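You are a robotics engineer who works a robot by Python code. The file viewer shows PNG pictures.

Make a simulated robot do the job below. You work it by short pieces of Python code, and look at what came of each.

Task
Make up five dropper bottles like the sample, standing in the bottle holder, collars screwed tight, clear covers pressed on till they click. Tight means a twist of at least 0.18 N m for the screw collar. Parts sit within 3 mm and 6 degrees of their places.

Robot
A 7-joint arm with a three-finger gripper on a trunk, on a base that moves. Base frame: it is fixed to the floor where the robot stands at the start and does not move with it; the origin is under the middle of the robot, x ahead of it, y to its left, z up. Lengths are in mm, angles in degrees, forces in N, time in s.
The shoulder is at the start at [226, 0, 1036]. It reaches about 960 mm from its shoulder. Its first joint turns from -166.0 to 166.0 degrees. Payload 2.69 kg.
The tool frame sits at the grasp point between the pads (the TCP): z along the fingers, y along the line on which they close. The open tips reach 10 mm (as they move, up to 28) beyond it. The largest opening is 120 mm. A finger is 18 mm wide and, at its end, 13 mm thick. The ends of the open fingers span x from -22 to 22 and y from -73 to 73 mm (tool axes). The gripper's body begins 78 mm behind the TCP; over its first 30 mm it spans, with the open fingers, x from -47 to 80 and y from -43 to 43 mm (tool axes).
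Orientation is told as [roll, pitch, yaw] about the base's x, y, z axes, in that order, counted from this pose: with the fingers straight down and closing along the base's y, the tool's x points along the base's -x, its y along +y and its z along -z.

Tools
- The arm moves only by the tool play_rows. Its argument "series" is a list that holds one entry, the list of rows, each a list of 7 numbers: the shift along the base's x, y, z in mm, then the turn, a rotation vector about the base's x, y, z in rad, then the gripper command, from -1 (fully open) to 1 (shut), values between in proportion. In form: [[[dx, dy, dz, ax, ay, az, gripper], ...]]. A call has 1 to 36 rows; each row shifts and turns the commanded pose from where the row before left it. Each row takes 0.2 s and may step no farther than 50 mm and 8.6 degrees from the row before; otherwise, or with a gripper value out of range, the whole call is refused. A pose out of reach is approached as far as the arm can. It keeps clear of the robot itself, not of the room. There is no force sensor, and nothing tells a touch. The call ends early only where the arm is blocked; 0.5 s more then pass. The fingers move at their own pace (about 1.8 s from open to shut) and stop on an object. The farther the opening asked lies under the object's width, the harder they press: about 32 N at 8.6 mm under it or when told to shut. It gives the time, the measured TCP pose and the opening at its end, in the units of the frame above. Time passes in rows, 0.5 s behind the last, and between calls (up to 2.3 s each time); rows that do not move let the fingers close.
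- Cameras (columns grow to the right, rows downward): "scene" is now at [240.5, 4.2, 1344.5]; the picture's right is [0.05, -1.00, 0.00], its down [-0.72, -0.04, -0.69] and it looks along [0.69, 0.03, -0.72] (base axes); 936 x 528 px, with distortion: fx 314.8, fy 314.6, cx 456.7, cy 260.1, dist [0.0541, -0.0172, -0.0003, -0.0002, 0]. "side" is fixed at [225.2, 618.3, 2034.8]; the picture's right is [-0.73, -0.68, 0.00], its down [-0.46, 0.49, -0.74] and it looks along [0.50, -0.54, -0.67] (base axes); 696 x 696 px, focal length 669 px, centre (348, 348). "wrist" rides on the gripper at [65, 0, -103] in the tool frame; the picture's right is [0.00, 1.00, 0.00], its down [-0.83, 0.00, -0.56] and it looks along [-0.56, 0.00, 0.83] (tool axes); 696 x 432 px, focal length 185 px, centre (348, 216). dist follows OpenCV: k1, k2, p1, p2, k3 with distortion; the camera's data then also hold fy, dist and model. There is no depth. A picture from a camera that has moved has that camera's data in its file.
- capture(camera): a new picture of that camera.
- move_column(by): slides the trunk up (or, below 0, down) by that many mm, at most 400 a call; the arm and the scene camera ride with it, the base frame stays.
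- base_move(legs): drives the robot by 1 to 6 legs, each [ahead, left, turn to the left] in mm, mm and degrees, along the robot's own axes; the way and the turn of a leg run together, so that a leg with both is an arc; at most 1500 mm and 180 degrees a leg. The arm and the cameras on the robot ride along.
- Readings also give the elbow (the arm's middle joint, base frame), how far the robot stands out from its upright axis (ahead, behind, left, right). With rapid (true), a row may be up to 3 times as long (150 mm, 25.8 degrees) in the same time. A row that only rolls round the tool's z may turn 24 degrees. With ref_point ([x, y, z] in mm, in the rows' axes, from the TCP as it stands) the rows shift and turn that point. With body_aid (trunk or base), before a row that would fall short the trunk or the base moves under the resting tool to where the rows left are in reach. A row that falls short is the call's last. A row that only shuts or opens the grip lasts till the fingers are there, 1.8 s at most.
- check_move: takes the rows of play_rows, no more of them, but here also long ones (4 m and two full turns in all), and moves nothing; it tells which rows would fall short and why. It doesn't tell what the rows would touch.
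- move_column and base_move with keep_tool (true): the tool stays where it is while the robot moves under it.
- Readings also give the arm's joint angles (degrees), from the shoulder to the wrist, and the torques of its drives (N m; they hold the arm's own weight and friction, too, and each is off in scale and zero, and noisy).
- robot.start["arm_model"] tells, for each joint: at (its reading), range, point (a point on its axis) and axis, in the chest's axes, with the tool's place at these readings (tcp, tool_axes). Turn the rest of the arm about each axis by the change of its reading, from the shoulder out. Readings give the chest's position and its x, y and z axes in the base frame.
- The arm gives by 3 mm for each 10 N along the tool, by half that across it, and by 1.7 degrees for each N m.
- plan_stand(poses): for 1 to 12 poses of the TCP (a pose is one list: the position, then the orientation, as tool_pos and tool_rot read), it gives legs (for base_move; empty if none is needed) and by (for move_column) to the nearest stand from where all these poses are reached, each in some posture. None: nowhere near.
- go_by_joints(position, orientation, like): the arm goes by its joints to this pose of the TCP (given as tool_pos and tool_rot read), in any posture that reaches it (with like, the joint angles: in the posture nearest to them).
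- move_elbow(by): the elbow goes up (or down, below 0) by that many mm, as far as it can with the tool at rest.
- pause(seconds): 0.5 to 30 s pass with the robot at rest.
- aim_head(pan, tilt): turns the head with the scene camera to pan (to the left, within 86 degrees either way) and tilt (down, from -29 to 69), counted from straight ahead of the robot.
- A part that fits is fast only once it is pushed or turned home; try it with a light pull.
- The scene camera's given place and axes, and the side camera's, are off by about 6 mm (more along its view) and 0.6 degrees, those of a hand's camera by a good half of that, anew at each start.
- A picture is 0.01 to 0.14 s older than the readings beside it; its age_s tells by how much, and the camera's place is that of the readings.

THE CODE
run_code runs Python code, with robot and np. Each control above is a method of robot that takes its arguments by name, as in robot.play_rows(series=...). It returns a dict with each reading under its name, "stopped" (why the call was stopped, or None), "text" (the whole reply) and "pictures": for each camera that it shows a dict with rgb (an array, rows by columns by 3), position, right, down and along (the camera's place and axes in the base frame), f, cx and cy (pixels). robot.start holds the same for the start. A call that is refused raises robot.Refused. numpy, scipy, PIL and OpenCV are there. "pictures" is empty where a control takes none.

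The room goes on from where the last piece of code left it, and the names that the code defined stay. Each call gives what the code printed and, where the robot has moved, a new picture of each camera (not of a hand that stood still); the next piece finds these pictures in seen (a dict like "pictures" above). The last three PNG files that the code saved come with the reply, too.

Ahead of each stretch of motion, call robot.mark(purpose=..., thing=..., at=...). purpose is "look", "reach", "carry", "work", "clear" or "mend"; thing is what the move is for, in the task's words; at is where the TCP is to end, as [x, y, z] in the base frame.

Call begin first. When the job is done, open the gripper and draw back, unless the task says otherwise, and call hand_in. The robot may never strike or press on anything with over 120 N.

Request:
begin()

```text
The code runs in /workdir/runs/start0.
time: 0.0
tool_pos: [225.6, -316.7, 1129.7]
tool_rot: [0.0, 0.0, 0.0]
opening: 120.4
joint angles: [25.6, 112.6, 48.6, 113.1, 49.5, 114.3, 23.6]
joint torques: [-0.17, 12.59, -6.92, -4.62, -0.1, 0.11, -0.17]
elbow: [506.2, -164.7, 1195.8]
trunk travel left (down, up): [-613.0, 0.0]
robot x, y, heading: [0.2, -1.1, -0.1]
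stands out: [573.0, 306.0, 306.0, 397.0]
chest position: [125.2, 0.8, 1036.2]
chest axes: [[1.0, 0.0, 0.0], [0.0, 1.0, 0.0], [0.0, 0.0, 1.0]]
head pan, tilt: [2.9, 46.0]
at 0 s; pictures: scene, wrist, side
```

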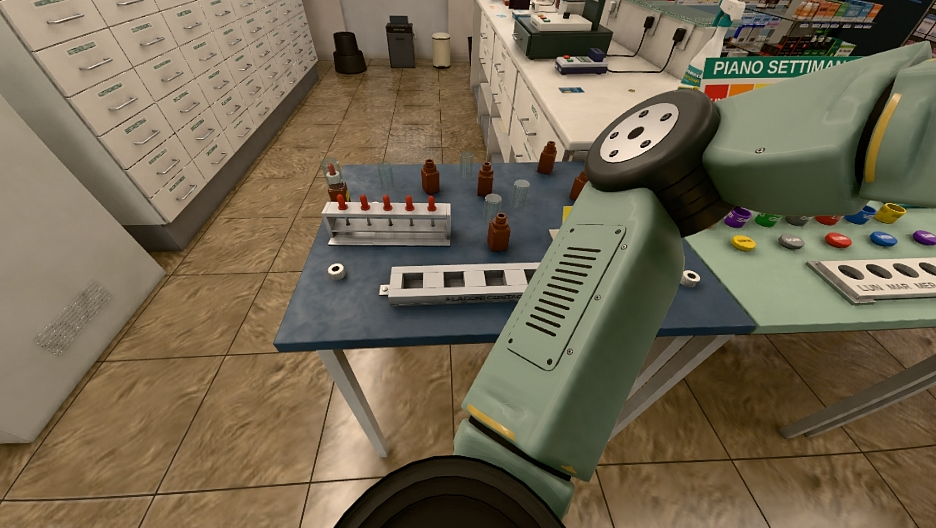

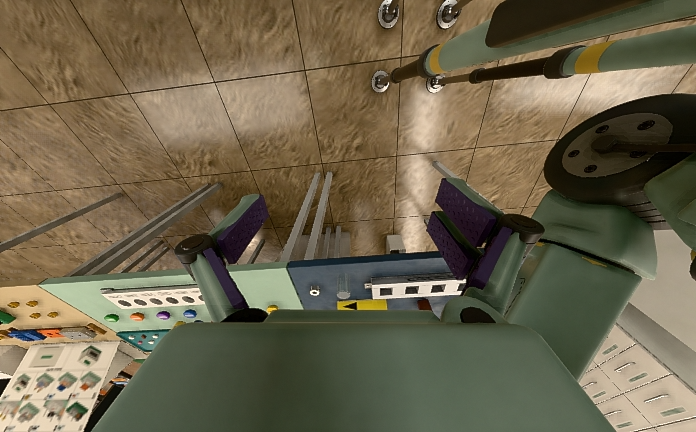

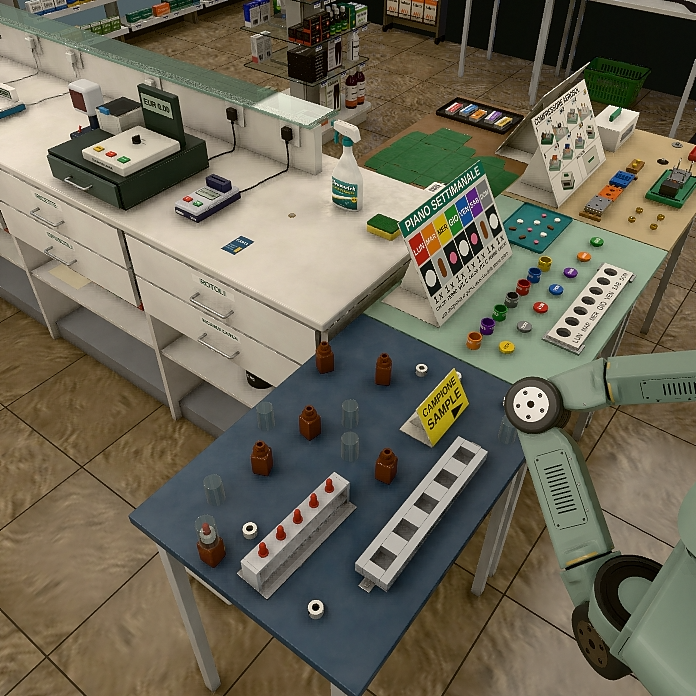

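```python
import numpy as np, cv2
from PIL import Image
print(robot.start.keys())
for k,v in robot.start.items():
    if k not in('pictures',): print(k, v)
P=robot.start['pictures']
for k,v in P.items():
    print(k,{a:(b if a!='rgb' else b.shape) for a,b in v.items()})
def crop(img,x0,y0,x1,y1,s,name):
    im=Image.fromarray(img[y0:y1,x0:x1]).resize(((x1-x0)*s,(y1-y0)*s),Image.LANCZOS); im.save(name)
crop(P['side']['rgb'],120,300,540,696,3,'a.png')
crop(P['scene']['rgb'],270,130,730,360,3,'b.png')
```

```text
dict_keys(['stopped', 'text', 'time', 'tool_pos', 'tool_rot', 'opening', 'joint angles', 'joint torques', 'elbow', 'trunk travel left (down, up)', 'robot x, y, heading', 'stands out', 'chest position', 'chest axes', 'head pan, tilt', 'pictures', 'arm_model'])
stopped None
text time: 0.0
tool_pos: [225.6, -316.7, 1129.7]
tool_rot: [0.0, 0.0, 0.0]
opening: 120.4
joint angles: [25.6, 112.6, 48.6, 113.1, 49.5, 114.3, 23.6]
joint torques: [-0.17, 12.59, -6.92, -4.62, -0.1, 0.11, -0.17]
elbow: [506.2, -164.7, 1195.8]
trunk travel left (down, up): [-613.0, 0.0]
robot x, y, heading: [0.2, -1.1, -0.1]
stands out: [573.0, 306.0, 306.0, 397.0]
chest position: [125.2, 0.8, 1036.2]
chest axes: [[1.0, 0.0, 0.0], [0.0, 1.0, 0.0], [0.0, 0.0, 1.0]]
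head pan, tilt: [2.9, 46.0]
time 0.0
tool_pos [225.6, -316.7, 1129.7]
tool_rot [0.0, 0.0, 0.0]
opening 120.4
joint angles [25.6, 112.6, 48.6, 113.1, 49.5, 114.3, 23.6]
joint torques [-0.17, 12.59, -6.92, -4.62, -0.1, 0.11, -0.17]
elbow [506.2, -164.7, 1195.8]
trunk travel left (down, up) [-613.0, 0.0]
robot x, y, heading [0.2, -1.1, -0.1]
stands out [573.0, 306.0, 306.0, 397.0]
chest position [125.2, 0.8, 1036.2]
chest axes [[1.0, 0.0, 0.0], [0.0, 1.0, 0.0], [0.0, 0.0, 1.0]]
head pan, tilt [2.9, 46.0]
arm_model {'at': [25.6, 112.57, 48.6, 113.09, 49.46, 114.28, 23.6], 'range': [[-164.0, 164.0], [-66.0, 124.0], [-147.0, 147.0], [2.0, 147.0], [-164.0, 164.0], [-115.0, 115.0], [-172.0, 172.0]], 'point': [[100.0, 0.0, 100.0], [100.0, 0.0, 0.0], [189.9, -43.1, 41.5], [380.3, -163.7, 159.7], [303.4, -226.5, 228.0], [98.9, -315.8, 328.7], [98.9, -315.8, 258.7]], 'axis': [[0.0, 0.0, -1.0], [-0.4322, -0.9018, 0.0], [0.8327, -0.399, 0.3838], [-0.0261, -0.7208, -0.6927], [-0.8353, -0.3649, 0.4112], [0.4003, -0.9164, 0.0], [0.0, 0.0, -1.0]], 'slides': [False, False, False, False, False, False, False], 'tcp': [98.9, -315.8, 93.3], 'tool_axes': [[-1.0, 0.0001, 0.0], [0.0001, 1.0, 0.0], [0.0, 0.0, -1.0]]}
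scene {'position': array([ 240.5,    4.2, 1344.5]), 'right': array([ 0.05  , -0.9987,  0.    ]), 'down': array([-0.7184, -0.036 , -0.6947]), 'along': array([ 0.6938,  0.0347, -0.7193]), 'f': 314.8, 'cx': 456.7, 'cy': 260.1, 'fy': 314.6, 'dist': array([ 0.0541, -0.0172, -0.0003, -0.0002,  0.    ]), 'model': 'radial', 'age_s': 0.033, 'rgb': (528, 936, 3)}
wrist {'position': array([ 160.7, -315.1, 1232.1]), 'right': array([-4.9e-03,  1.0e+00,  2.0e-04]), 'down': array([0.8318, 0.0039, 0.555 ]), 'along': array([ 0.555 ,  0.0029, -0.8318]), 'f': 184.8, 'cx': 348.0, 'cy': 216.0, 'age_s': 0.052, 'rgb': (432, 696, 3)}
side {'position': array([ 225.2,  618.3, 2034.8]), 'right': array([-0.733 , -0.6803,  0.    ]), 'down': array([-0.4578,  0.4933, -0.7397]), 'along': array([ 0.5032, -0.5421, -0.673 ]), 'f': 669.1, 'cx': 348.0, 'cy': 348.0, 'age_s': 0.049, 'rgb': (696, 696, 3)}
at 0 s; pictures: a.png, b.png
```

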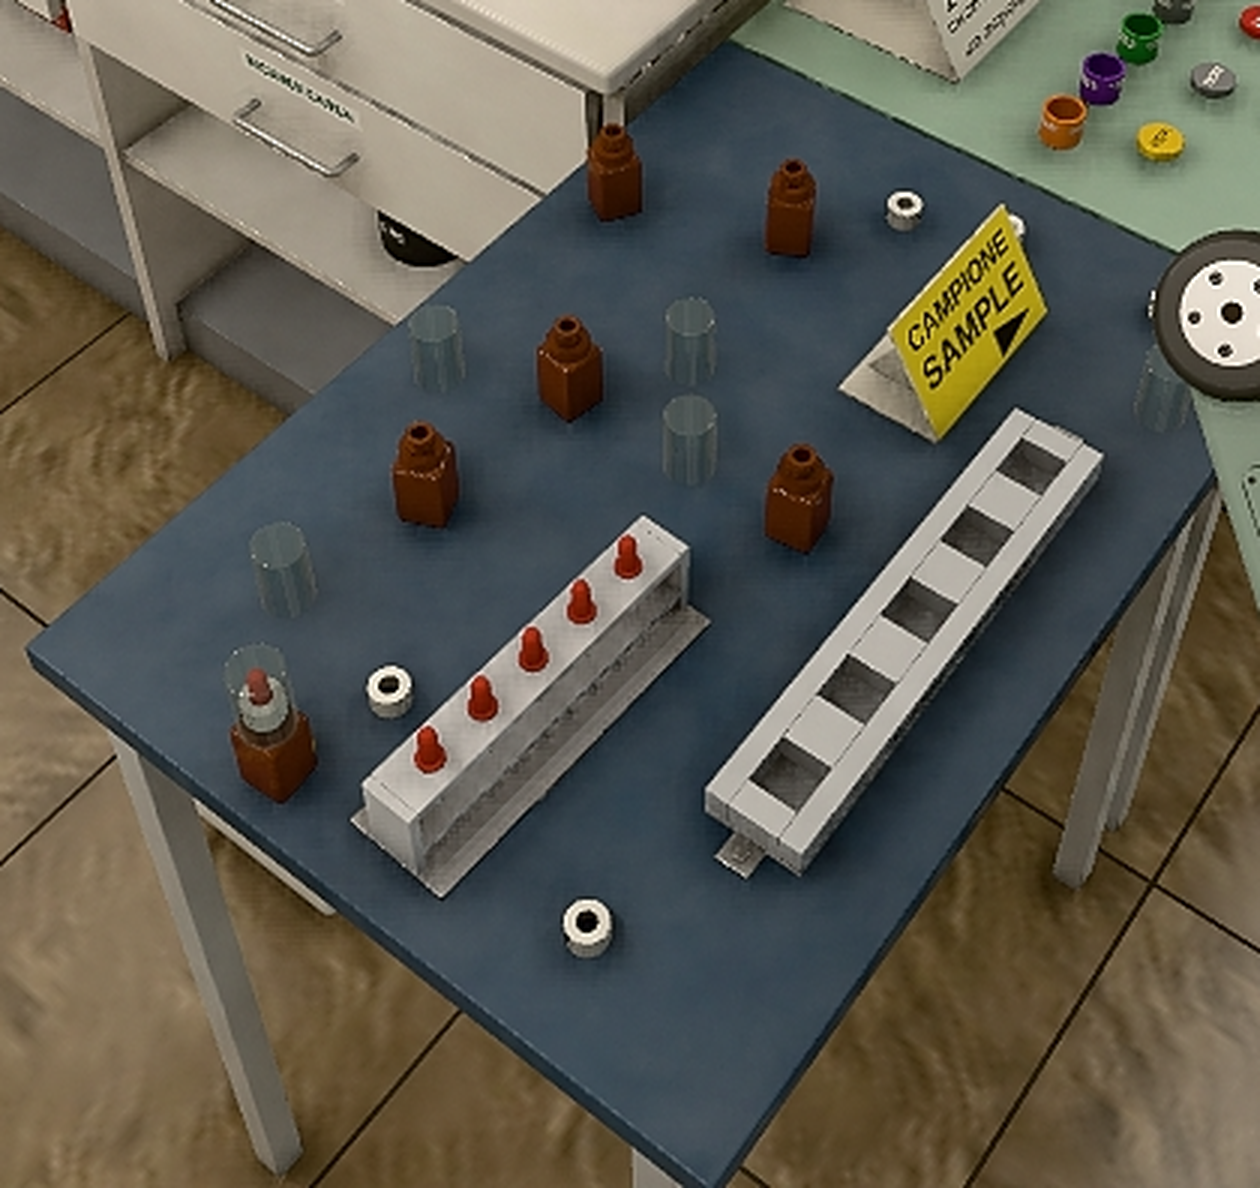

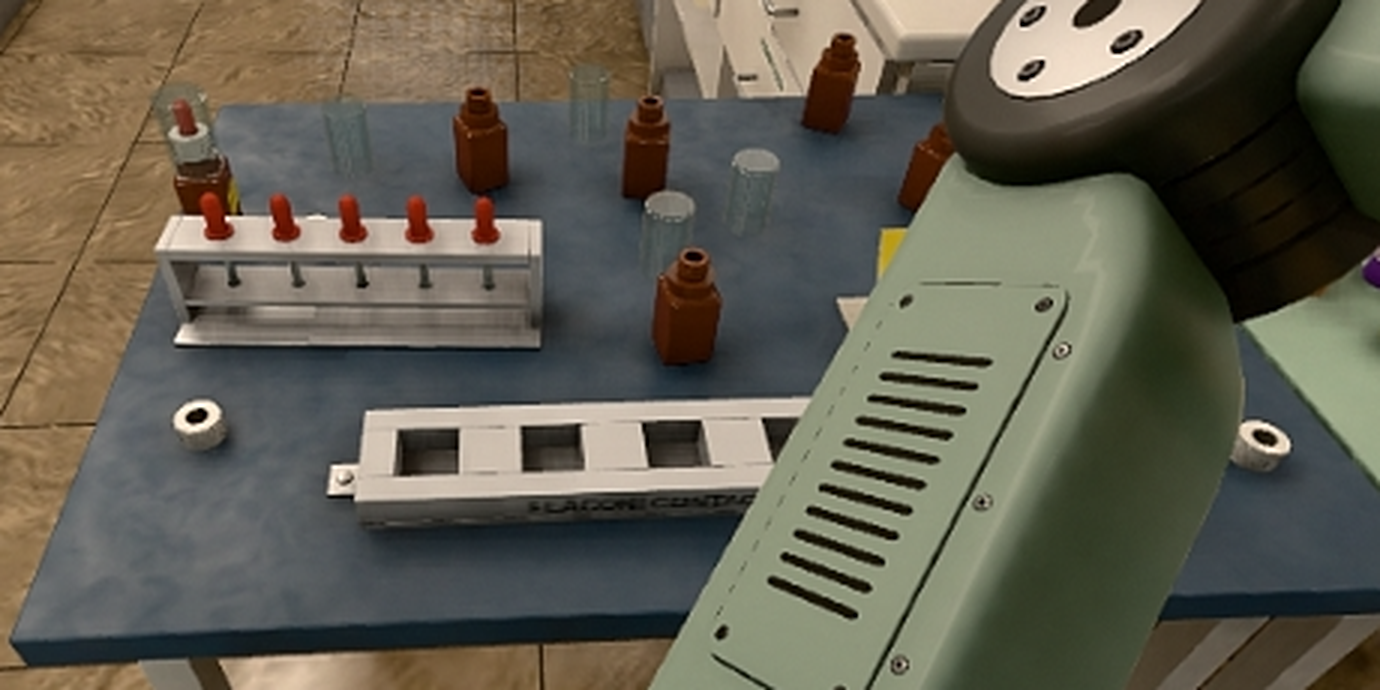

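```python
def K_of(c):
    return np.array([[c['f'],0,c['cx']],[0,c.get('fy',c['f']),c['cy']],[0,0,1.]])
def Rc(c): return np.array([c['right'],c['down'],c['along']],float)
def ray(c,u,v):
    d=c.get('dist',None)
    if d is not None:
        p=cv2.undistortPoints(np.array([[[u,v]]],float),K_of(c),np.array(d,float))[0,0]
    else: p=np.array([(u-c['cx'])/c['f'],(v-c['cy'])/c.get('fy',c['f'])])
    r=Rc(c).T@np.array([p[0],p[1],1.]); return r/np.linalg.norm(r)
def proj(c,X):
    X=np.atleast_2d(np.array(X,float)); q=(X-np.array(c['position']))@Rc(c).T
    d=c.get('dist',None)
    x=q[:,0]/q[:,2]; y=q[:,1]/q[:,2]
    if d is not None:
        r2=x*x+y*y; k=1+d[0]*r2+d[1]*r2**2+d[4]*r2**3
        x,y=x*k+2*d[2]*x*y+d[3]*(r2+2*x*x), y*k+d[2]*(r2+2*y*y)+2*d[3]*x*y
    return np.stack([c['f']*x+c['cx'],c.get('fy',c['f'])*y+c['cy']],1)
def onz(c,u,v,z):
    r=ray(c,u,v); p=np.array(c['position']); return p+r*(z-p[2])/r[2]
def tri(obs):
    A=np.zeros((3,3)); b=np.zeros(3)
    for c,u,v in obs:
        r=ray(c,u,v); M=np.eye(3)-np.outer(r,r); A+=M; b+=M@np.array(c['position'])
    X=np.linalg.solve(A,b)
    return X,[np.round(proj(c,X)[0]-[u,v],1) for c,u,v in obs]
from PIL import ImageDraw
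def zoom(c,x0,y0,x1,y1,s,name,pts=None,grid=10,lines=None,gain=None):
    img=c['rgb'] if isinstance(c,dict) else c
    H,W=img.shape[:2]
    x0=max(0,int(x0));y0=max(0,int(y0));x1=min(W,int(x1));y1=min(H,int(y1))
    sub=img[y0:y1,x0:x1]
    if gain is not None: sub=(255*(sub/255.)**gain).astype(np.uint8)
    im=Image.fromarray(sub).resize(((x1-x0)*s,(y1-y0)*s),Image.BICUBIC)
    d=ImageDraw.Draw(im)
    # pixel (i) centre is coordinate i+0.5 (cx=348 for 696 wide)
    if grid:
        for x in range((x0//grid+1)*grid,x1,grid):
            d.line([((x-x0)*s,0),((x-x0)*s,8)],fill=(255,255,0)); d.text(((x-x0)*s-8,9),str(x),fill=(255,255,0))
        for y in range((y0//grid+1)*grid,y1,grid):
            d.line([(0,(y-y0)*s),(8,(y-y0)*s)],fill=(255,255,0)); d.text((10,(y-y0)*s-5),str(y),fill=(255,255,0))
    if pts is not None:
        for u,v in pts:
            X=(u-x0)*s;Y=(v-y0)*s
            d.line([(X-4,Y),(X+4,Y)],fill=(0,255,0)); d.line([(X,Y-4),(X,Y+4)],fill=(0,255,0))
    if lines is not None:
        for L in lines:
            d.line([((u-x0)*s,(v-y0)*s) for u,v in L],fill=(0,255,0))
    if name: im.save(name)
    return im
S0=P['side']; C0=P['scene']; W0=P['wrist']
zoom(S0,180,460,300,600,9,'a.png')
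zoom(C0,310,150,460,290,8,'b.png')
zoom(W0,270,240,480,330,6,'c.png')
# table corners
for a,b in [((129.5,517),(324,164.5)),]:
    print(tri([(S0,*a),(C0,*b)]))
```

```text
(array([1009.99945469,  382.41677364,  924.23911717]), [array([ 0. , 13.2]), array([ 5.2, -7.5])])
at 0 s; pictures: a.png, b.png, c.png
```

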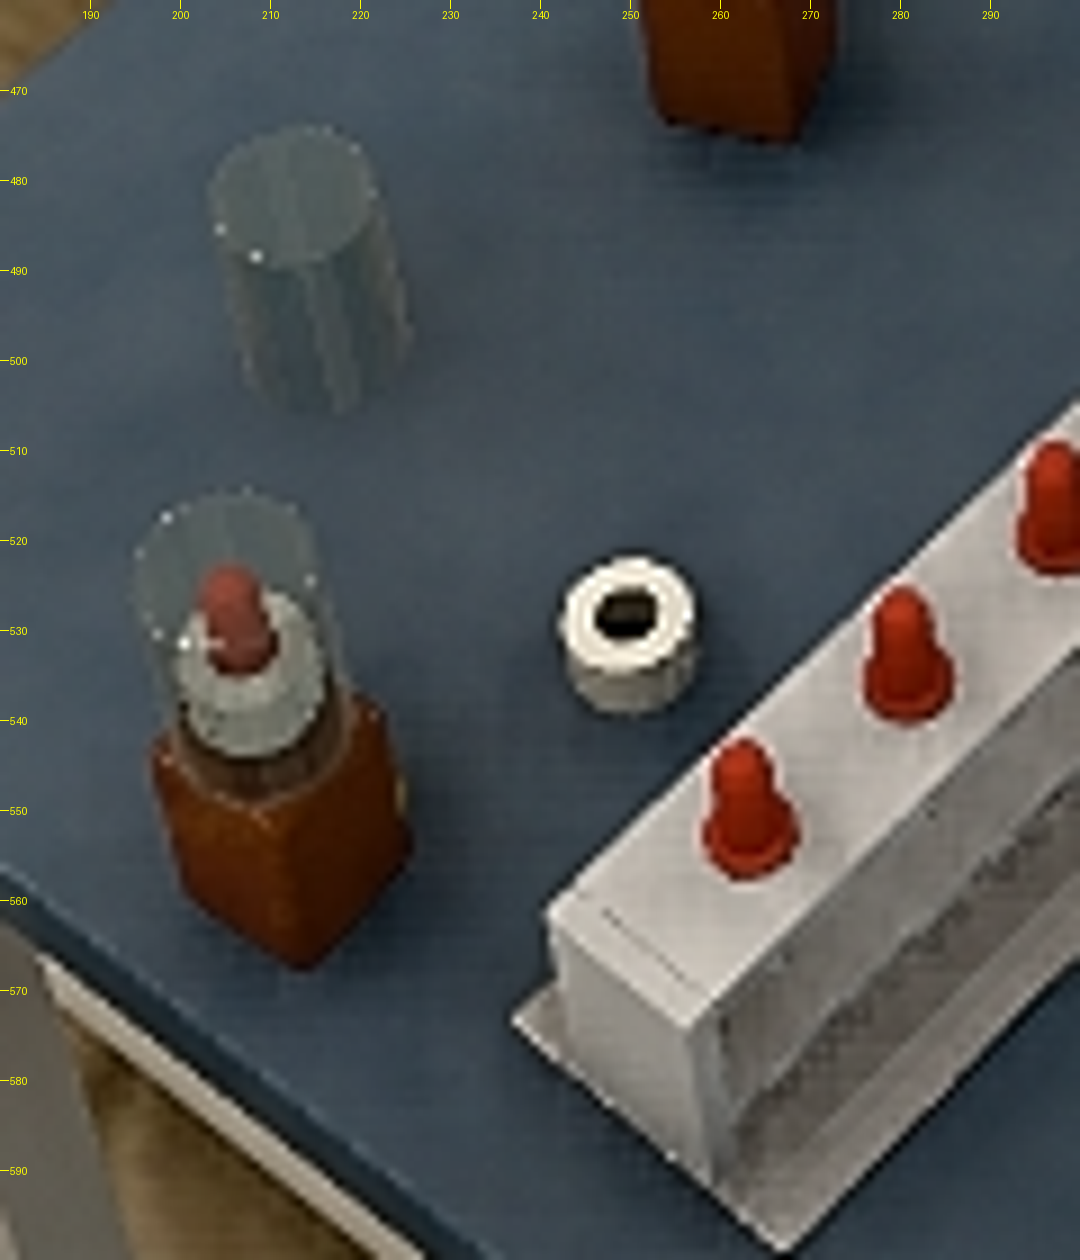

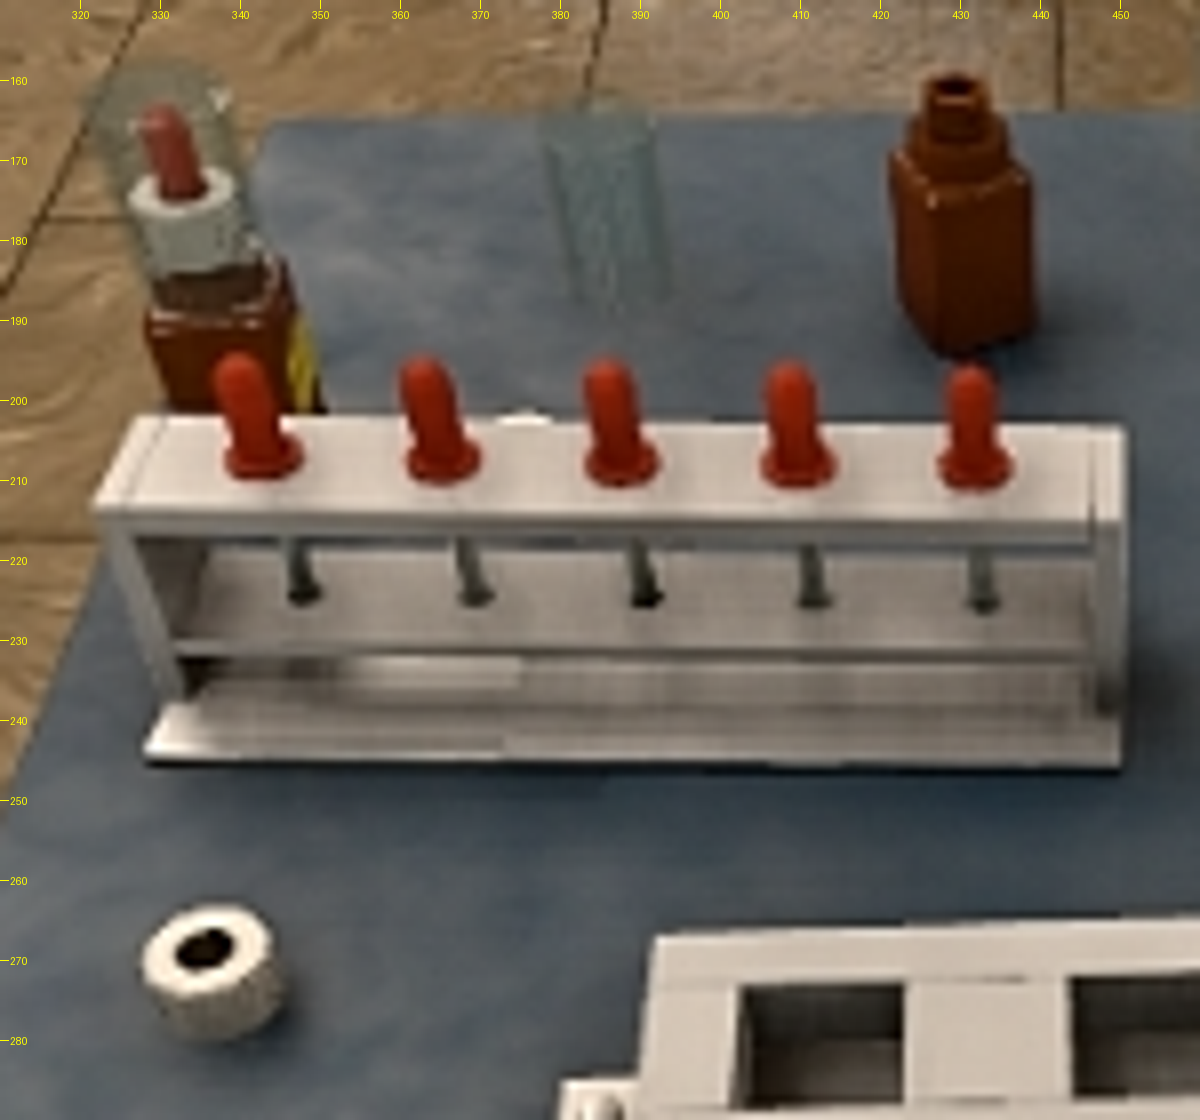

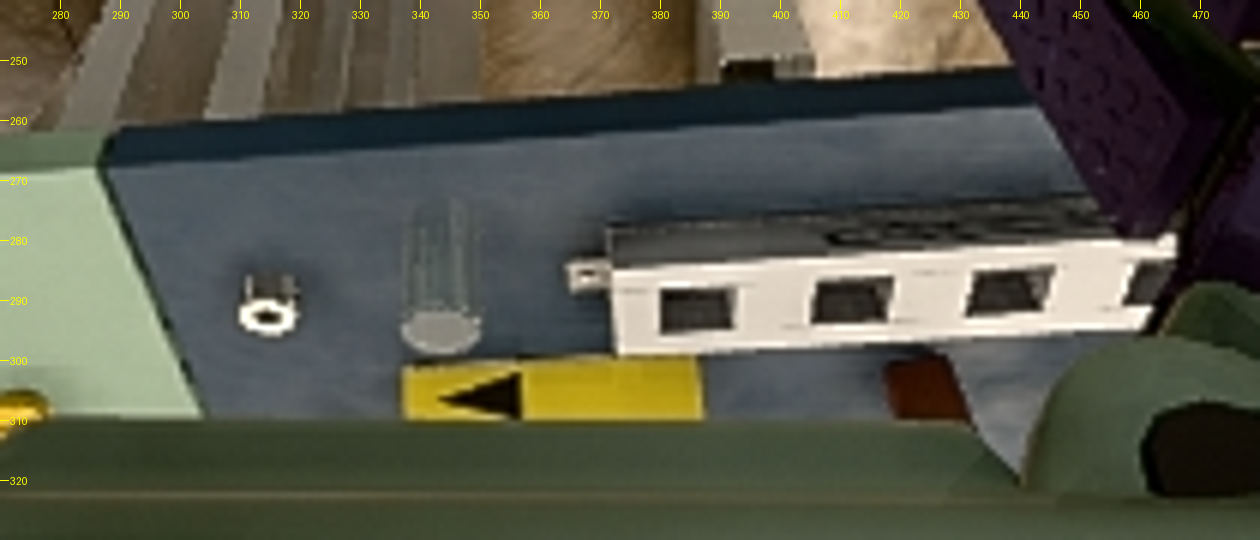

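```python
zoom(S0,290,420,500,630,6,'a.png')
zoom(S0,230,320,450,500,6,'b.png')
zoom(C0,370,130,600,320,6,'c.png')
```

```text
at 0 s; pictures: a.png, b.png, c.png
```

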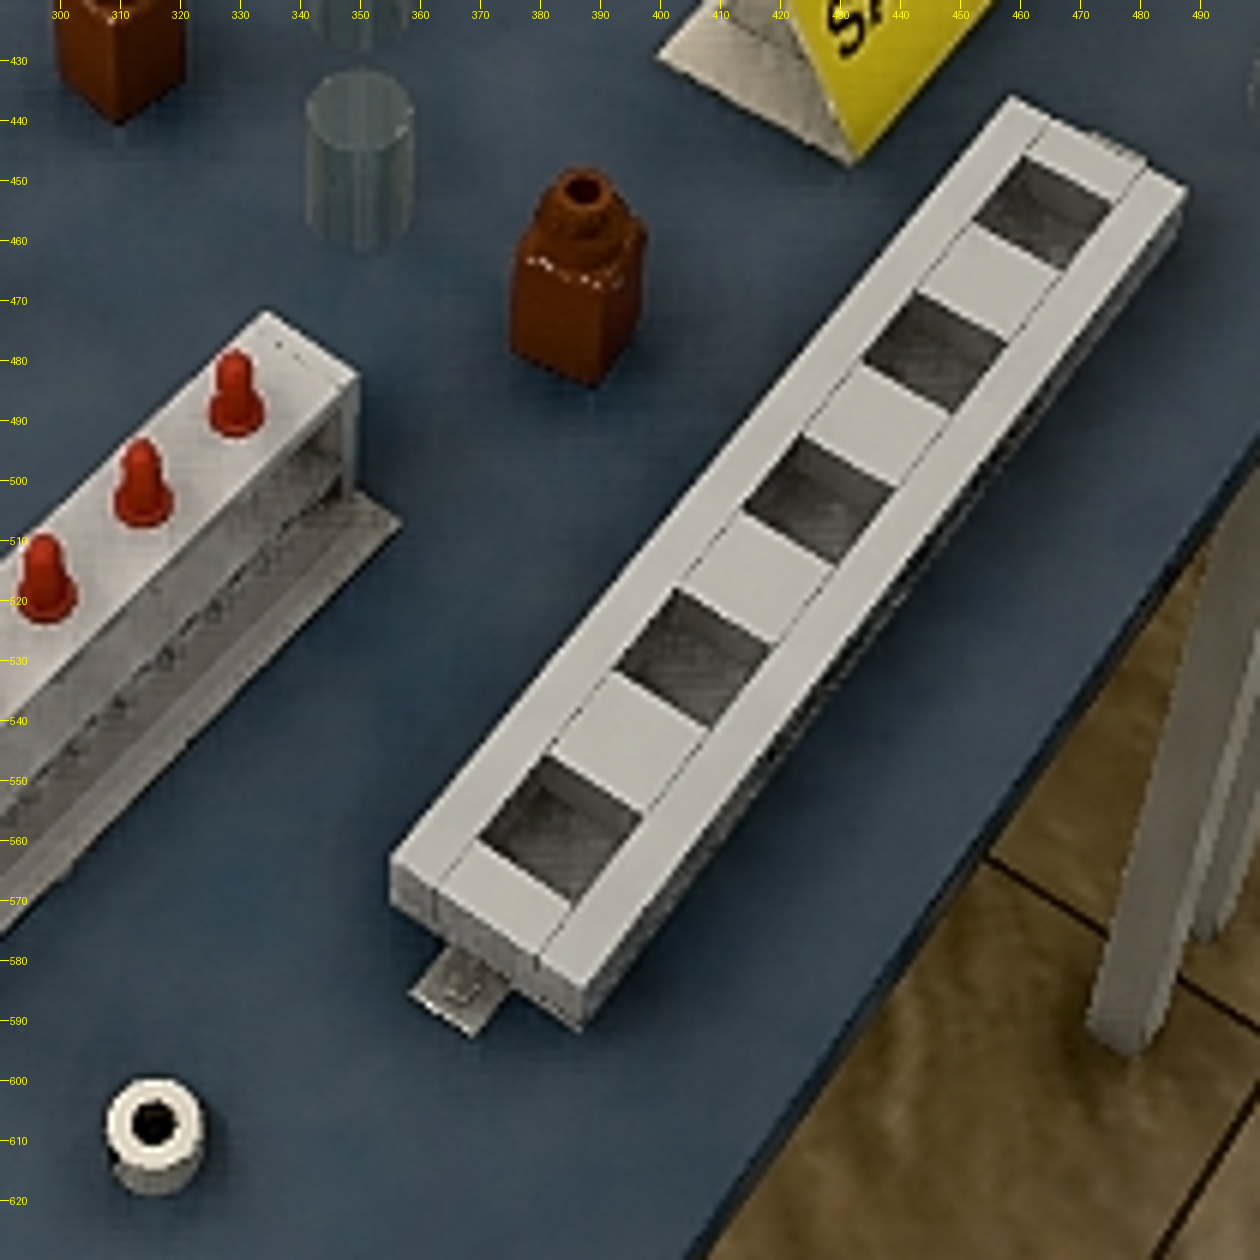

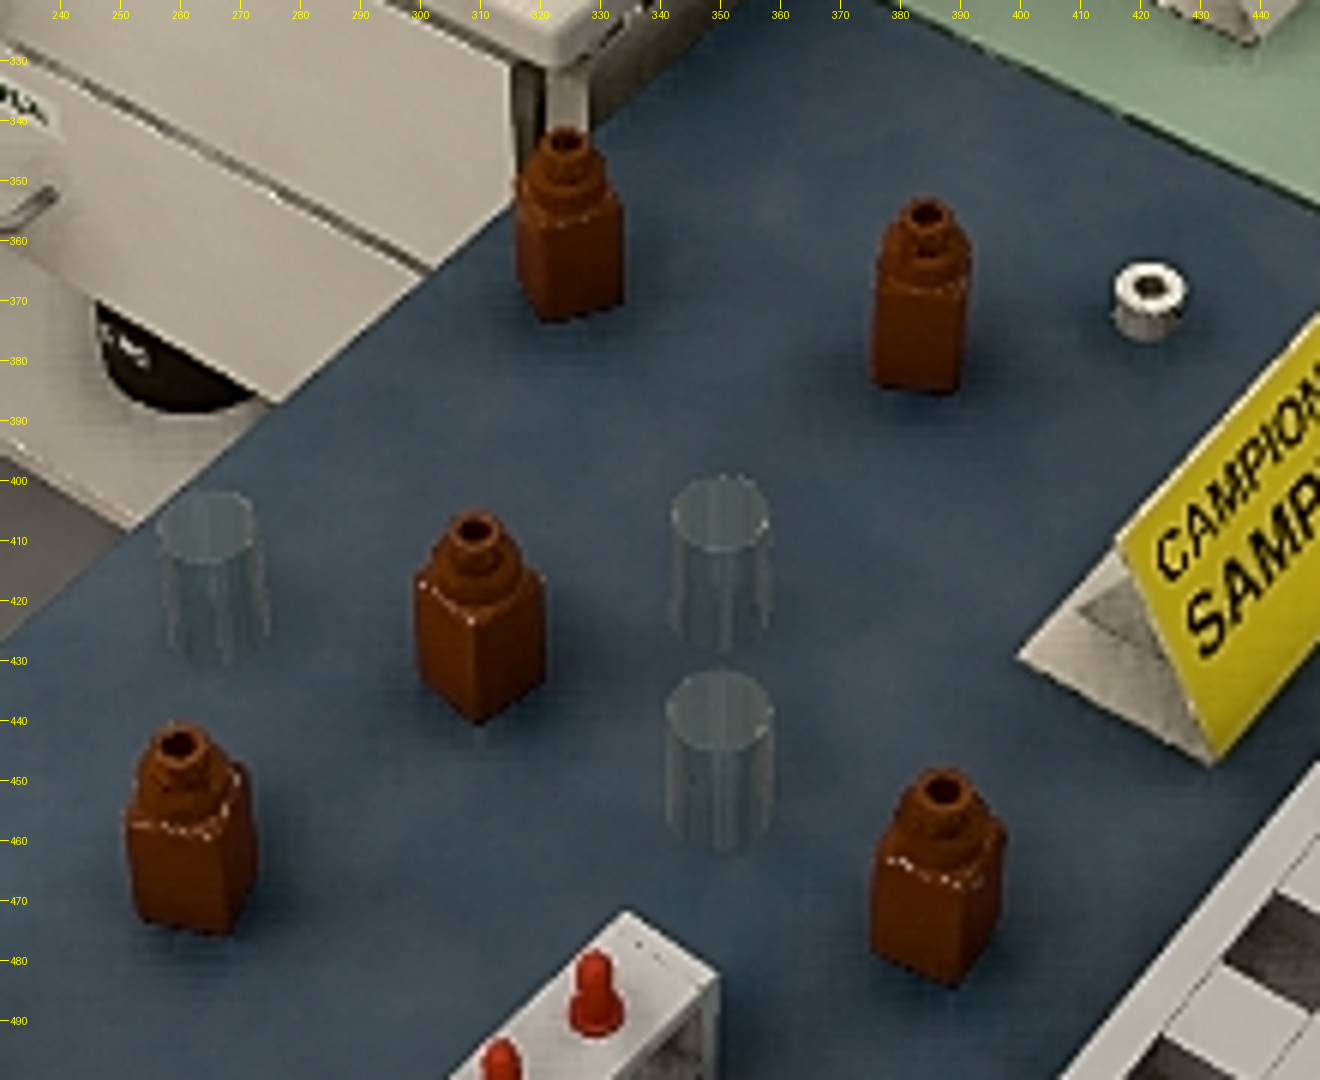

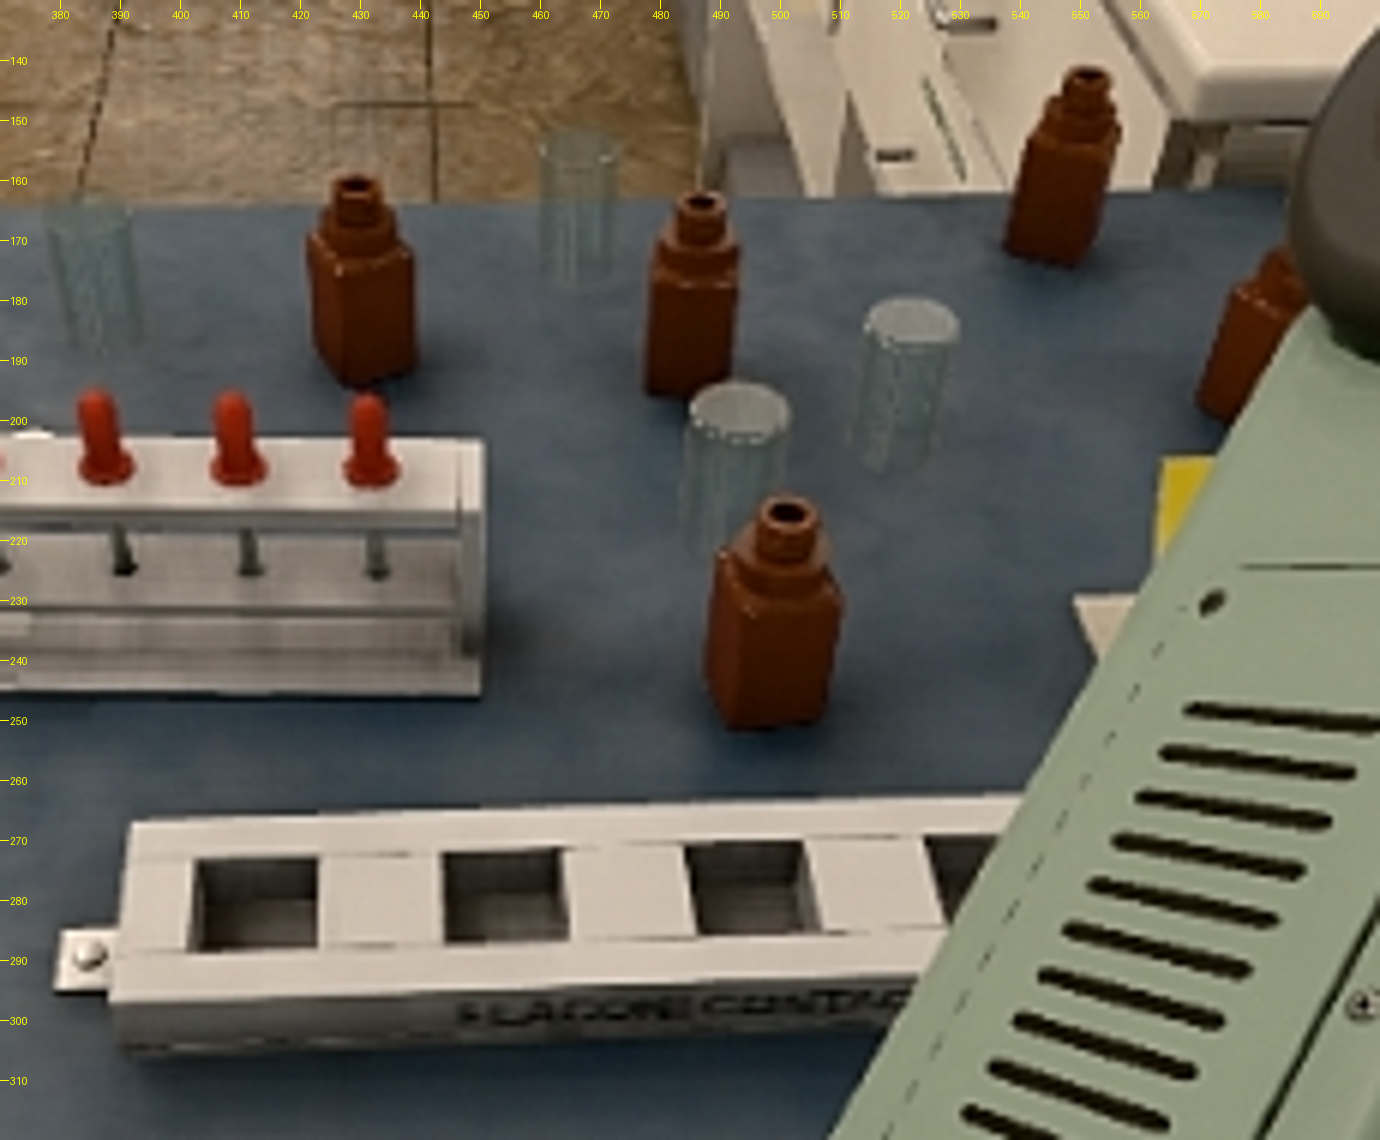

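```python
obs={
'collarA':((315.7,607.2),(335.6,268.5)),
'B1':((259.6,443.9),(429.3,160.8)),
'B2':((309.0,408.1),(487.0,163.6)),
'B3':((387.2,451.5),(501.0,215.4)),
'B4':((324.2,343.5),(551.5,142.5)),
'pip1fl':((263.0,552.5),(343,206.5)),
'pip5fl':((329.3,488.5),(431.8,207.8)),
'hold_farleft':((355.0,562.8),(391.9,266.9)),
'hold_nearleft':((387.2,584.3),(388.0,296.8)),
'hold_nearleft_b':((386.8,592.0),(390.3,305.8)),
'p1_fl':((369.8,558.8),(402.3,273.0)),
'p1_fr':((381.3,545.7),(423.0,272.6)),
'p1_nr':((397.2,556.0),(423.0,288.0)),
'p1_nl':((385.5,570.0),(401.0,288.5)),
'p3_fl':((413.8,504.2),(484.0,270.7)),
'p3_nr':((439.2,501.3),(506.5,285.0)),
'rack_nl_base':((266.8,599),(328.2,245.0)),
'rack_nr_base':((357,507),(450,246)),
'rack_top_fr':((334.3,471.7),(450.7,203.2)),
'cov1':((350,438.2),(493.3,198.5)),
'cov2':((350,405.2),(522,183.5)),
'cov3':((264.5,407.5),(466.5,155)),
'cov4':((212.3,481.7),(384.5,166)),
'samp_cov':((205.2,523.3),(329.5,163.5)),
'samp_bulb':((205.8,524.5),(330.5,165)),
'tbl_fl':((129.5,517),(344,165)),
'tbl_nl':((358,696),(274.5,345)),
}
for k,(a,b) in obs.items():
    X,r=tri([(S0,*a),(C0,*b)]); print(k,np.round(X,1),r)
```

```text
collarA [641.6 249.3 905.4] [array([1.3, 5.5]), array([ 2.8, -4.2])]
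B1 [954.1 101.1 961.2] [array([-0.7,  4.4]), array([ 2.4, -2.8])]
B2 [954.8 -40.4 956.6] [array([-1. ,  3.9]), array([ 2.6, -2.6])]
B3 [752.5 -65.1 956.5] [array([-0.7,  4.2]), array([ 3. , -3.1])]
B4 [1084.  -217.5  950.1] [array([-1.4,  3.2]), array([ 2.7, -2.2])]
pip1fl [764.5 258.9 957.4] [array([0.3, 4.9]), array([ 2.4, -3.3])]
pip5fl [777.1  77.6 952.1] [array([-0.2,  4.4]), array([ 2.6, -3.1])]
hold_farleft [647.1 142.3 910. ] [array([1. , 5.5]), array([ 2.9, -4.3])]
hold_nearleft [574.8 134.9 912.7] [array([1.5, 5.7]), array([ 3. , -4.9])]
hold_nearleft_b [574.2 135.  886.7] [array([1.5, 5.3]), array([ 2.8, -4.6])]
p1_fl [631.1 119.2 912.4] [array([1. , 5.8]), array([ 3.1, -4.6])]
p1_fr [635.8  82.  908.8] [array([0.7, 5.1]), array([ 2.8, -4. ])]
p1_nr [600.   77.7 908.1] [array([1. , 5.2]), array([ 2.9, -4.4])]
p1_nl [595.5 115.7 911.4] [array([1.3, 5.8]), array([ 3.1, -4.9])]
p3_fl [651.3 -33.4 903.5] [array([0.2, 5. ]), array([ 3.2, -4. ])]
p3_nr [619.1 -74.3 901.9] [array([0.2, 4.9]), array([ 3.3, -4. ])]
rack_nl_base [721.6 294.  890.2] [array([1., 6.]), array([ 2.9, -4.1])]
rack_nr_base [739.2  37.5 882.2] [array([0.1, 5.1]), array([ 2.8, -3.6])]
rack_top_fr [800.6  39.7 947.9] [array([-0.4,  4.2]), array([ 2.5, -2.9])]
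cov1 [846.2 -54.7 931.2] [array([-0.8,  4. ]), array([ 2.7, -2.8])]
cov2 [ 912.9 -125.8  929.4] [array([-1.1,  3.6]), array([ 2.7, -2.5])]
cov3 [1044.3   11.2  931.8] [array([-1. ,  4.3]), array([ 2.5, -2.7])]
cov4 [965.7 217.7 937.5] [array([-0.4,  4.9]), array([ 2.3, -2.9])]
samp_cov [861.6 305.3 998.5] [array([-0.1,  5.5]), array([ 2.6, -3.4])]
samp_bulb [861.7 304.6 994.6] [array([-0.1,  5.2]), array([ 2.5, -3.3])]
tbl_fl [1056.6  362.6  883.3] [array([-0.3,  4.4]), array([ 1.8, -2.3])]
tbl_nl [490.5 301.8 889.5] [array([3. , 6.2]), array([ 3.7, -6.1])]
at 0 s; pictures: none, as the robot has not moved
```

```python
from scipy.spatial.transform import Rotation as Rot
from scipy.optimize import least_squares
AM=robot.start['arm_model']
R0=np.diag([-1.,1,-1])
def R_of(rpy): return Rot.from_euler('xyz',rpy,degrees=True).as_matrix()@R0
def rpy_of(R): return Rot.from_matrix(R@R0.T).as_euler('xyz',degrees=True)
def fk(q,chest=None):
    T=np.eye(4); pts=[]
    for i in range(7):
        a=np.array(AM['axis'][i]); a=a/np.linalg.norm(a); p=np.array(AM['point'][i])
        pts.append(T[:3,:3]@p+T[:3,3])
        R=Rot.from_rotvec(a*np.radians(q[i]-AM['at'][i])).as_matrix()
        M=np.eye(4); M[:3,:3]=R; M[:3,3]=p-R@p; T=T@M
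    pos=T[:3,:3]@np.array(AM['tcp'])+T[:3,3]; R=T[:3,:3]@np.array(AM['tool_axes']).T
    return pos,R,np.array(pts)
for q in ([0]*7,[0,90,0,0,0,0,0],[0,45,0,90,0,45,0]):
    p,R,pts=fk(q); print(q,np.round(p),np.round(R,2).tolist(),np.round(pts).tolist())
for k,(u,v,z) in dict(B5=(384.3,355.7,955),colB=(249.8,528.2,905),colC=(421.5,367.8,900),colD=(458,375,900),colE=(505,401,900),cov5=(506,420,930)).items():
    print(k,np.round(onz(S0,u,v,z)))
print(np.round(onz(C0,691.5,276.5,900)),np.round(onz(W0,314.7,292.5,900)),np.round(onz(W0,343.5,295,930)))
poses=[[1084,-217,940,0,0,0],[1044,11,935,0,0,0],[966,218,935,0,0,0],[641,249,920,0,0,0],[615,98,1050,0,0,0],[650,-210,1050,0,0,0],[615,98,940,0,0,0],[950,-400,920,0,0,0],[1084,-217,1050,0,0,0],[650,-400,920,0,0,0]]
r=robot.plan_stand(poses=poses); print(r['text'])
```

```text
[0, 0, 0, 0, 0, 0, 0] [ 100.    0. -955.] [[-1.0, 0.0, 0.0], [0.0, 1.0, 0.0], [-0.0, 0.0, -1.0]] [[100.0, 0.0, 100.0], [100.0, 0.0, 0.0], [100.0, -0.0, -108.0], [135.0, -0.0, -360.0], [100.0, -0.0, -475.0], [100.0, 0.0, -720.0], [100.0, 0.0, -790.0]]
[0, 90, 0, 0, 0, 0, 0] [1055.   -0.    0.] [[0.0, -0.0, 1.0], [-0.0, 1.0, 0.0], [-1.0, -0.0, 0.0]] [[100.0, 0.0, 100.0], [100.0, 0.0, 0.0], [208.0, -0.0, 0.0], [460.0, -0.0, 35.0], [575.0, -0.0, 0.0], [820.0, -0.0, 0.0], [890.0, -0.0, 0.0]]
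[0, 45, 0, 90, 0, 45, 0] [659.  -0. 235.] [[1.0, 0.0, -0.0], [-0.0, 1.0, 0.0], [0.0, -0.0, 1.0]] [[100.0, 0.0, 100.0], [100.0, 0.0, 0.0], [176.0, -0.0, -76.0], [380.0, -0.0, -230.0], [486.0, -0.0, -173.0], [659.0, -0.0, 0.0], [659.0, -0.0, 70.0]]
B5 [ 951. -290.  955.]
colB [857. 218. 905.]
colC [ 893. -365.  900.]
colD [ 813. -405.  900.]
colE [ 683. -410.  900.]
cov5 [ 637. -335.  930.]
[ 649. -405.  900.] [ 657. -412.  900.] [ 623. -325.  930.]
legs: [[300.0, -150.0, 0.0]]
by: 0.0
at 0 s; pictures: scene, wrist, side
```

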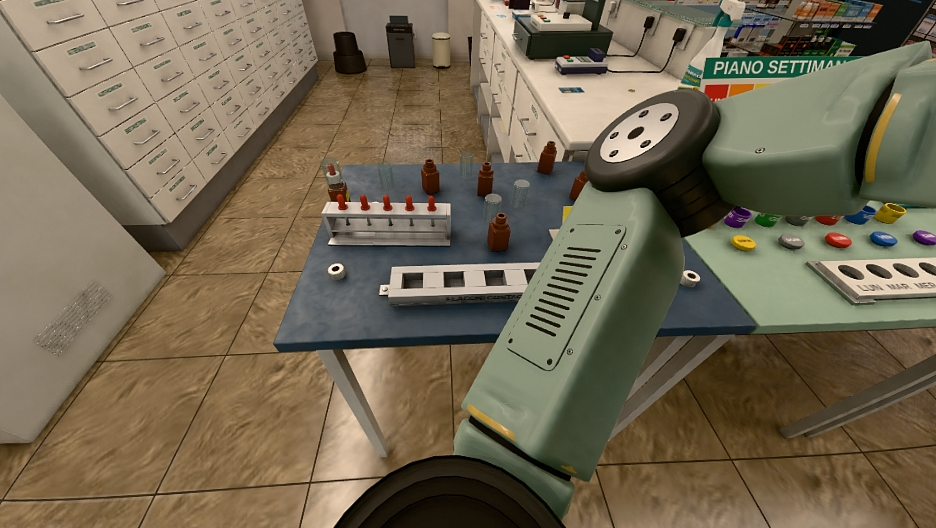

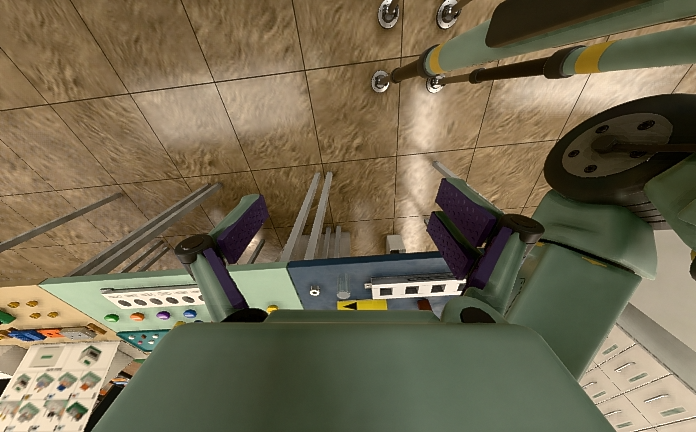

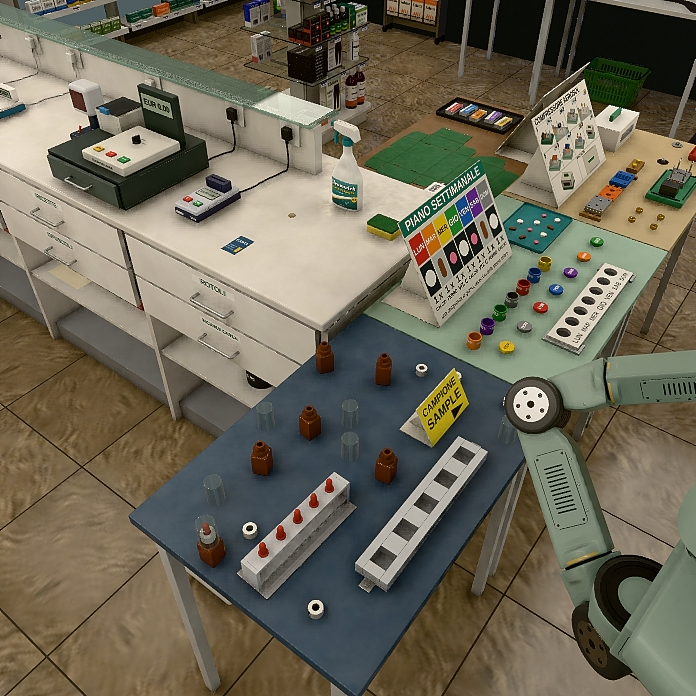

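```python
lim=np.array(AM['range'])
def ik(pos,R,q0,chest,w=0.0,elbow=None):
    def f(q):
        p,Rr,pts=fk(q)
        e=[(p+chest-pos),Rot.from_matrix(Rr@R.T).as_rotvec()*300,(q-q0)*0.01]
        if elbow is not None: e.append([0.05*(pts[3][2]+chest[2]-elbow)])
        return np.concatenate(e)
    s=least_squares(f,np.clip(q0,lim[:,0]+.01,lim[:,1]-.01),bounds=(lim[:,0],lim[:,1]))
    p,Rr,pts=fk(s.x)
    return s.x,np.linalg.norm(p+chest-pos),np.degrees(np.linalg.norm(Rot.from_matrix(Rr@R.T).as_rotvec())),pts+chest
q0=np.array(AM['at']); ch=np.array([-100,0,1036.])
for z in (920,980,1060,1120):
    for r in (150,200,250,300,400,500,600,650,680,700):
        q,e,a,pts=ik(np.array([r,0,z]),R0,np.array([-50,110,70,90,50,100,0.]),ch,elbow=1250)
        print(z,r,np.round(q),round(e,1),round(a,1),np.round(pts[3]))
```

```text
920 150 [-91. 123.  60. 147.  43.  80. 122.] 59.0 6.7 [  23.  293. 1247.]
920 200 [-89. 124.  66. 147.  49.  75. 121.] 27.2 3.4 [  38.  291. 1248.]
920 250 [-86. 124.  70. 146.  55.  72. 120.] 0.0 0.0 [  53.  289. 1247.]
920 300 [-79. 124.  77. 138.  58.  73. 122.] 0.0 0.0 [  91.  282. 1244.]
920 400 [-65. 124.  89. 121.  60.  74. 129.] 0.0 0.0 [ 158.  256. 1238.]
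920 500 [-51. 124. 101. 101.  57.  75. 138.] 0.0 0.0 [ 218.  213. 1232.]
920 600 [-33. 124. 119.  76.  49.  75. 152.] 0.0 0.0 [ 275.  143. 1223.]
920 650 [-20. 124. 138.  59.  35.  76. 163.] 0.0 0.0 [ 303.   83. 1216.]
920 680 [-13. 120. 147.  46.  29.  80. 169.] 0.2 0.0 [ 323.   52. 1190.]
920 700 [ -9. 114. 147.  34.  30.  85. 172.] 0.5 0.1 [ 339.   36. 1156.]
980 150 [-101.  122.   43.  147.   34.   86.  123.] 30.7 2.9 [ -30.  292. 1247.]
980 200 [-97. 123.  51. 147.  41.  81. 122.] 2.6 0.3 [  -7.  293. 1248.]
980 250 [-89. 123.  60. 141.  47.  81. 122.] 0.0 0.0 [  37.  290. 1249.]
980 300 [-81. 124.  67. 133.  51.  81. 124.] 0.0 0.0 [  77.  283. 1249.]
980 400 [-67. 124.  81. 117.  56.  83. 130.] 0.0 0.0 [ 148.  258. 1242.]
980 500 [-52. 124.  93.  97.  56.  84. 139.] 0.0 0.0 [ 211.  216. 1236.]
980 600 [-35. 124. 110.  71.  51.  85. 152.] 0.0 0.0 [ 270.  147. 1227.]
980 650 [-22. 124. 128.  54.  41.  85. 162.] 0.0 0.0 [ 299.   88. 1219.]
980 680 [-11. 121. 147.  39.  28.  88. 171.] 0.2 0.0 [ 321.   41. 1198.]
980 700 [ -9. 112. 130.  22.  45.  97. 172.] 1.4 0.2 [ 343.   24. 1148.]
1060 150 [-106.  121.   30.  142.   26.   93.  125.] 0.0 0.0 [ -66.  286. 1247.]
1060 200 [-96. 122.  41. 137.  34.  93. 122.] 0.0 0.0 [  -7.  293. 1248.]
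1060 250 [-88. 122.  50. 131.  40.  93. 122.] 0.0 0.0 [  39.  290. 1249.]
1060 300 [-80. 123.  57. 125.  45.  93. 124.] 0.0 0.0 [  78.  282. 1249.]
1060 400 [-66. 124.  71. 109.  52.  94. 130.] 0.0 0.0 [ 147.  254. 1247.]
1060 500 [-52. 124.  84.  89.  56.  96. 139.] 0.0 0.0 [ 211.  211. 1240.]
1060 600 [-33. 124. 101.  62.  55.  97. 153.] 0.0 0.0 [ 271.  137. 1232.]
1060 650 [-18. 124. 122.  41.  45.  98. 165.] 0.0 0.0 [ 303.   69. 1222.]
1060 680 [ -8. 112. 100.  15.  75. 109. 172.] 3.1 0.4 [ 337.   13. 1168.]
1060 700 [ -8. 110.  88.  15.  87. 108. 172.] 15.1 2.1 [ 339.   11. 1163.]
1120 150 [-100.  121.   27.  133.   24.  102.  120.] 0.0 0.0 [ -34.  292. 1247.]
1120 200 [-91. 121.  36. 128.  31. 102. 119.] 0.0 0.0 [  17.  293. 1248.]
1120 250 [-83. 122.  44. 123.  37. 103. 120.] 0.0 0.0 [  58.  287. 1248.]
1120 300 [-77. 123.  52. 117.  43. 103. 123.] 0.0 0.0 [  93.  277. 1249.]
1120 400 [-64. 124.  65. 101.  51. 104. 130.] 0.0 0.0 [ 157.  246. 1249.]
1120 500 [-49. 124.  78.  81.  57. 105. 140.] 0.0 0.0 [ 219.  199. 1243.]
1120 600 [-29. 124.  95.  51.  60. 107. 155.] 0.0 0.0 [ 279.  116. 1235.]
1120 650 [ -9. 120. 113.  17.  60. 112. 172.] 1.0 0.1 [ 321.   15. 1202.]
1120 680 [ -8. 115.  85.  14.  88. 113. 172.] 18.5 2.6 [ 327.   10. 1191.]
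1120 700 [ -8. 115.  85.  14.  89. 111. 172.] 30.2 4.2 [ 328.    9. 1189.]
at 0 s; pictures: none, as the robot has not moved
```

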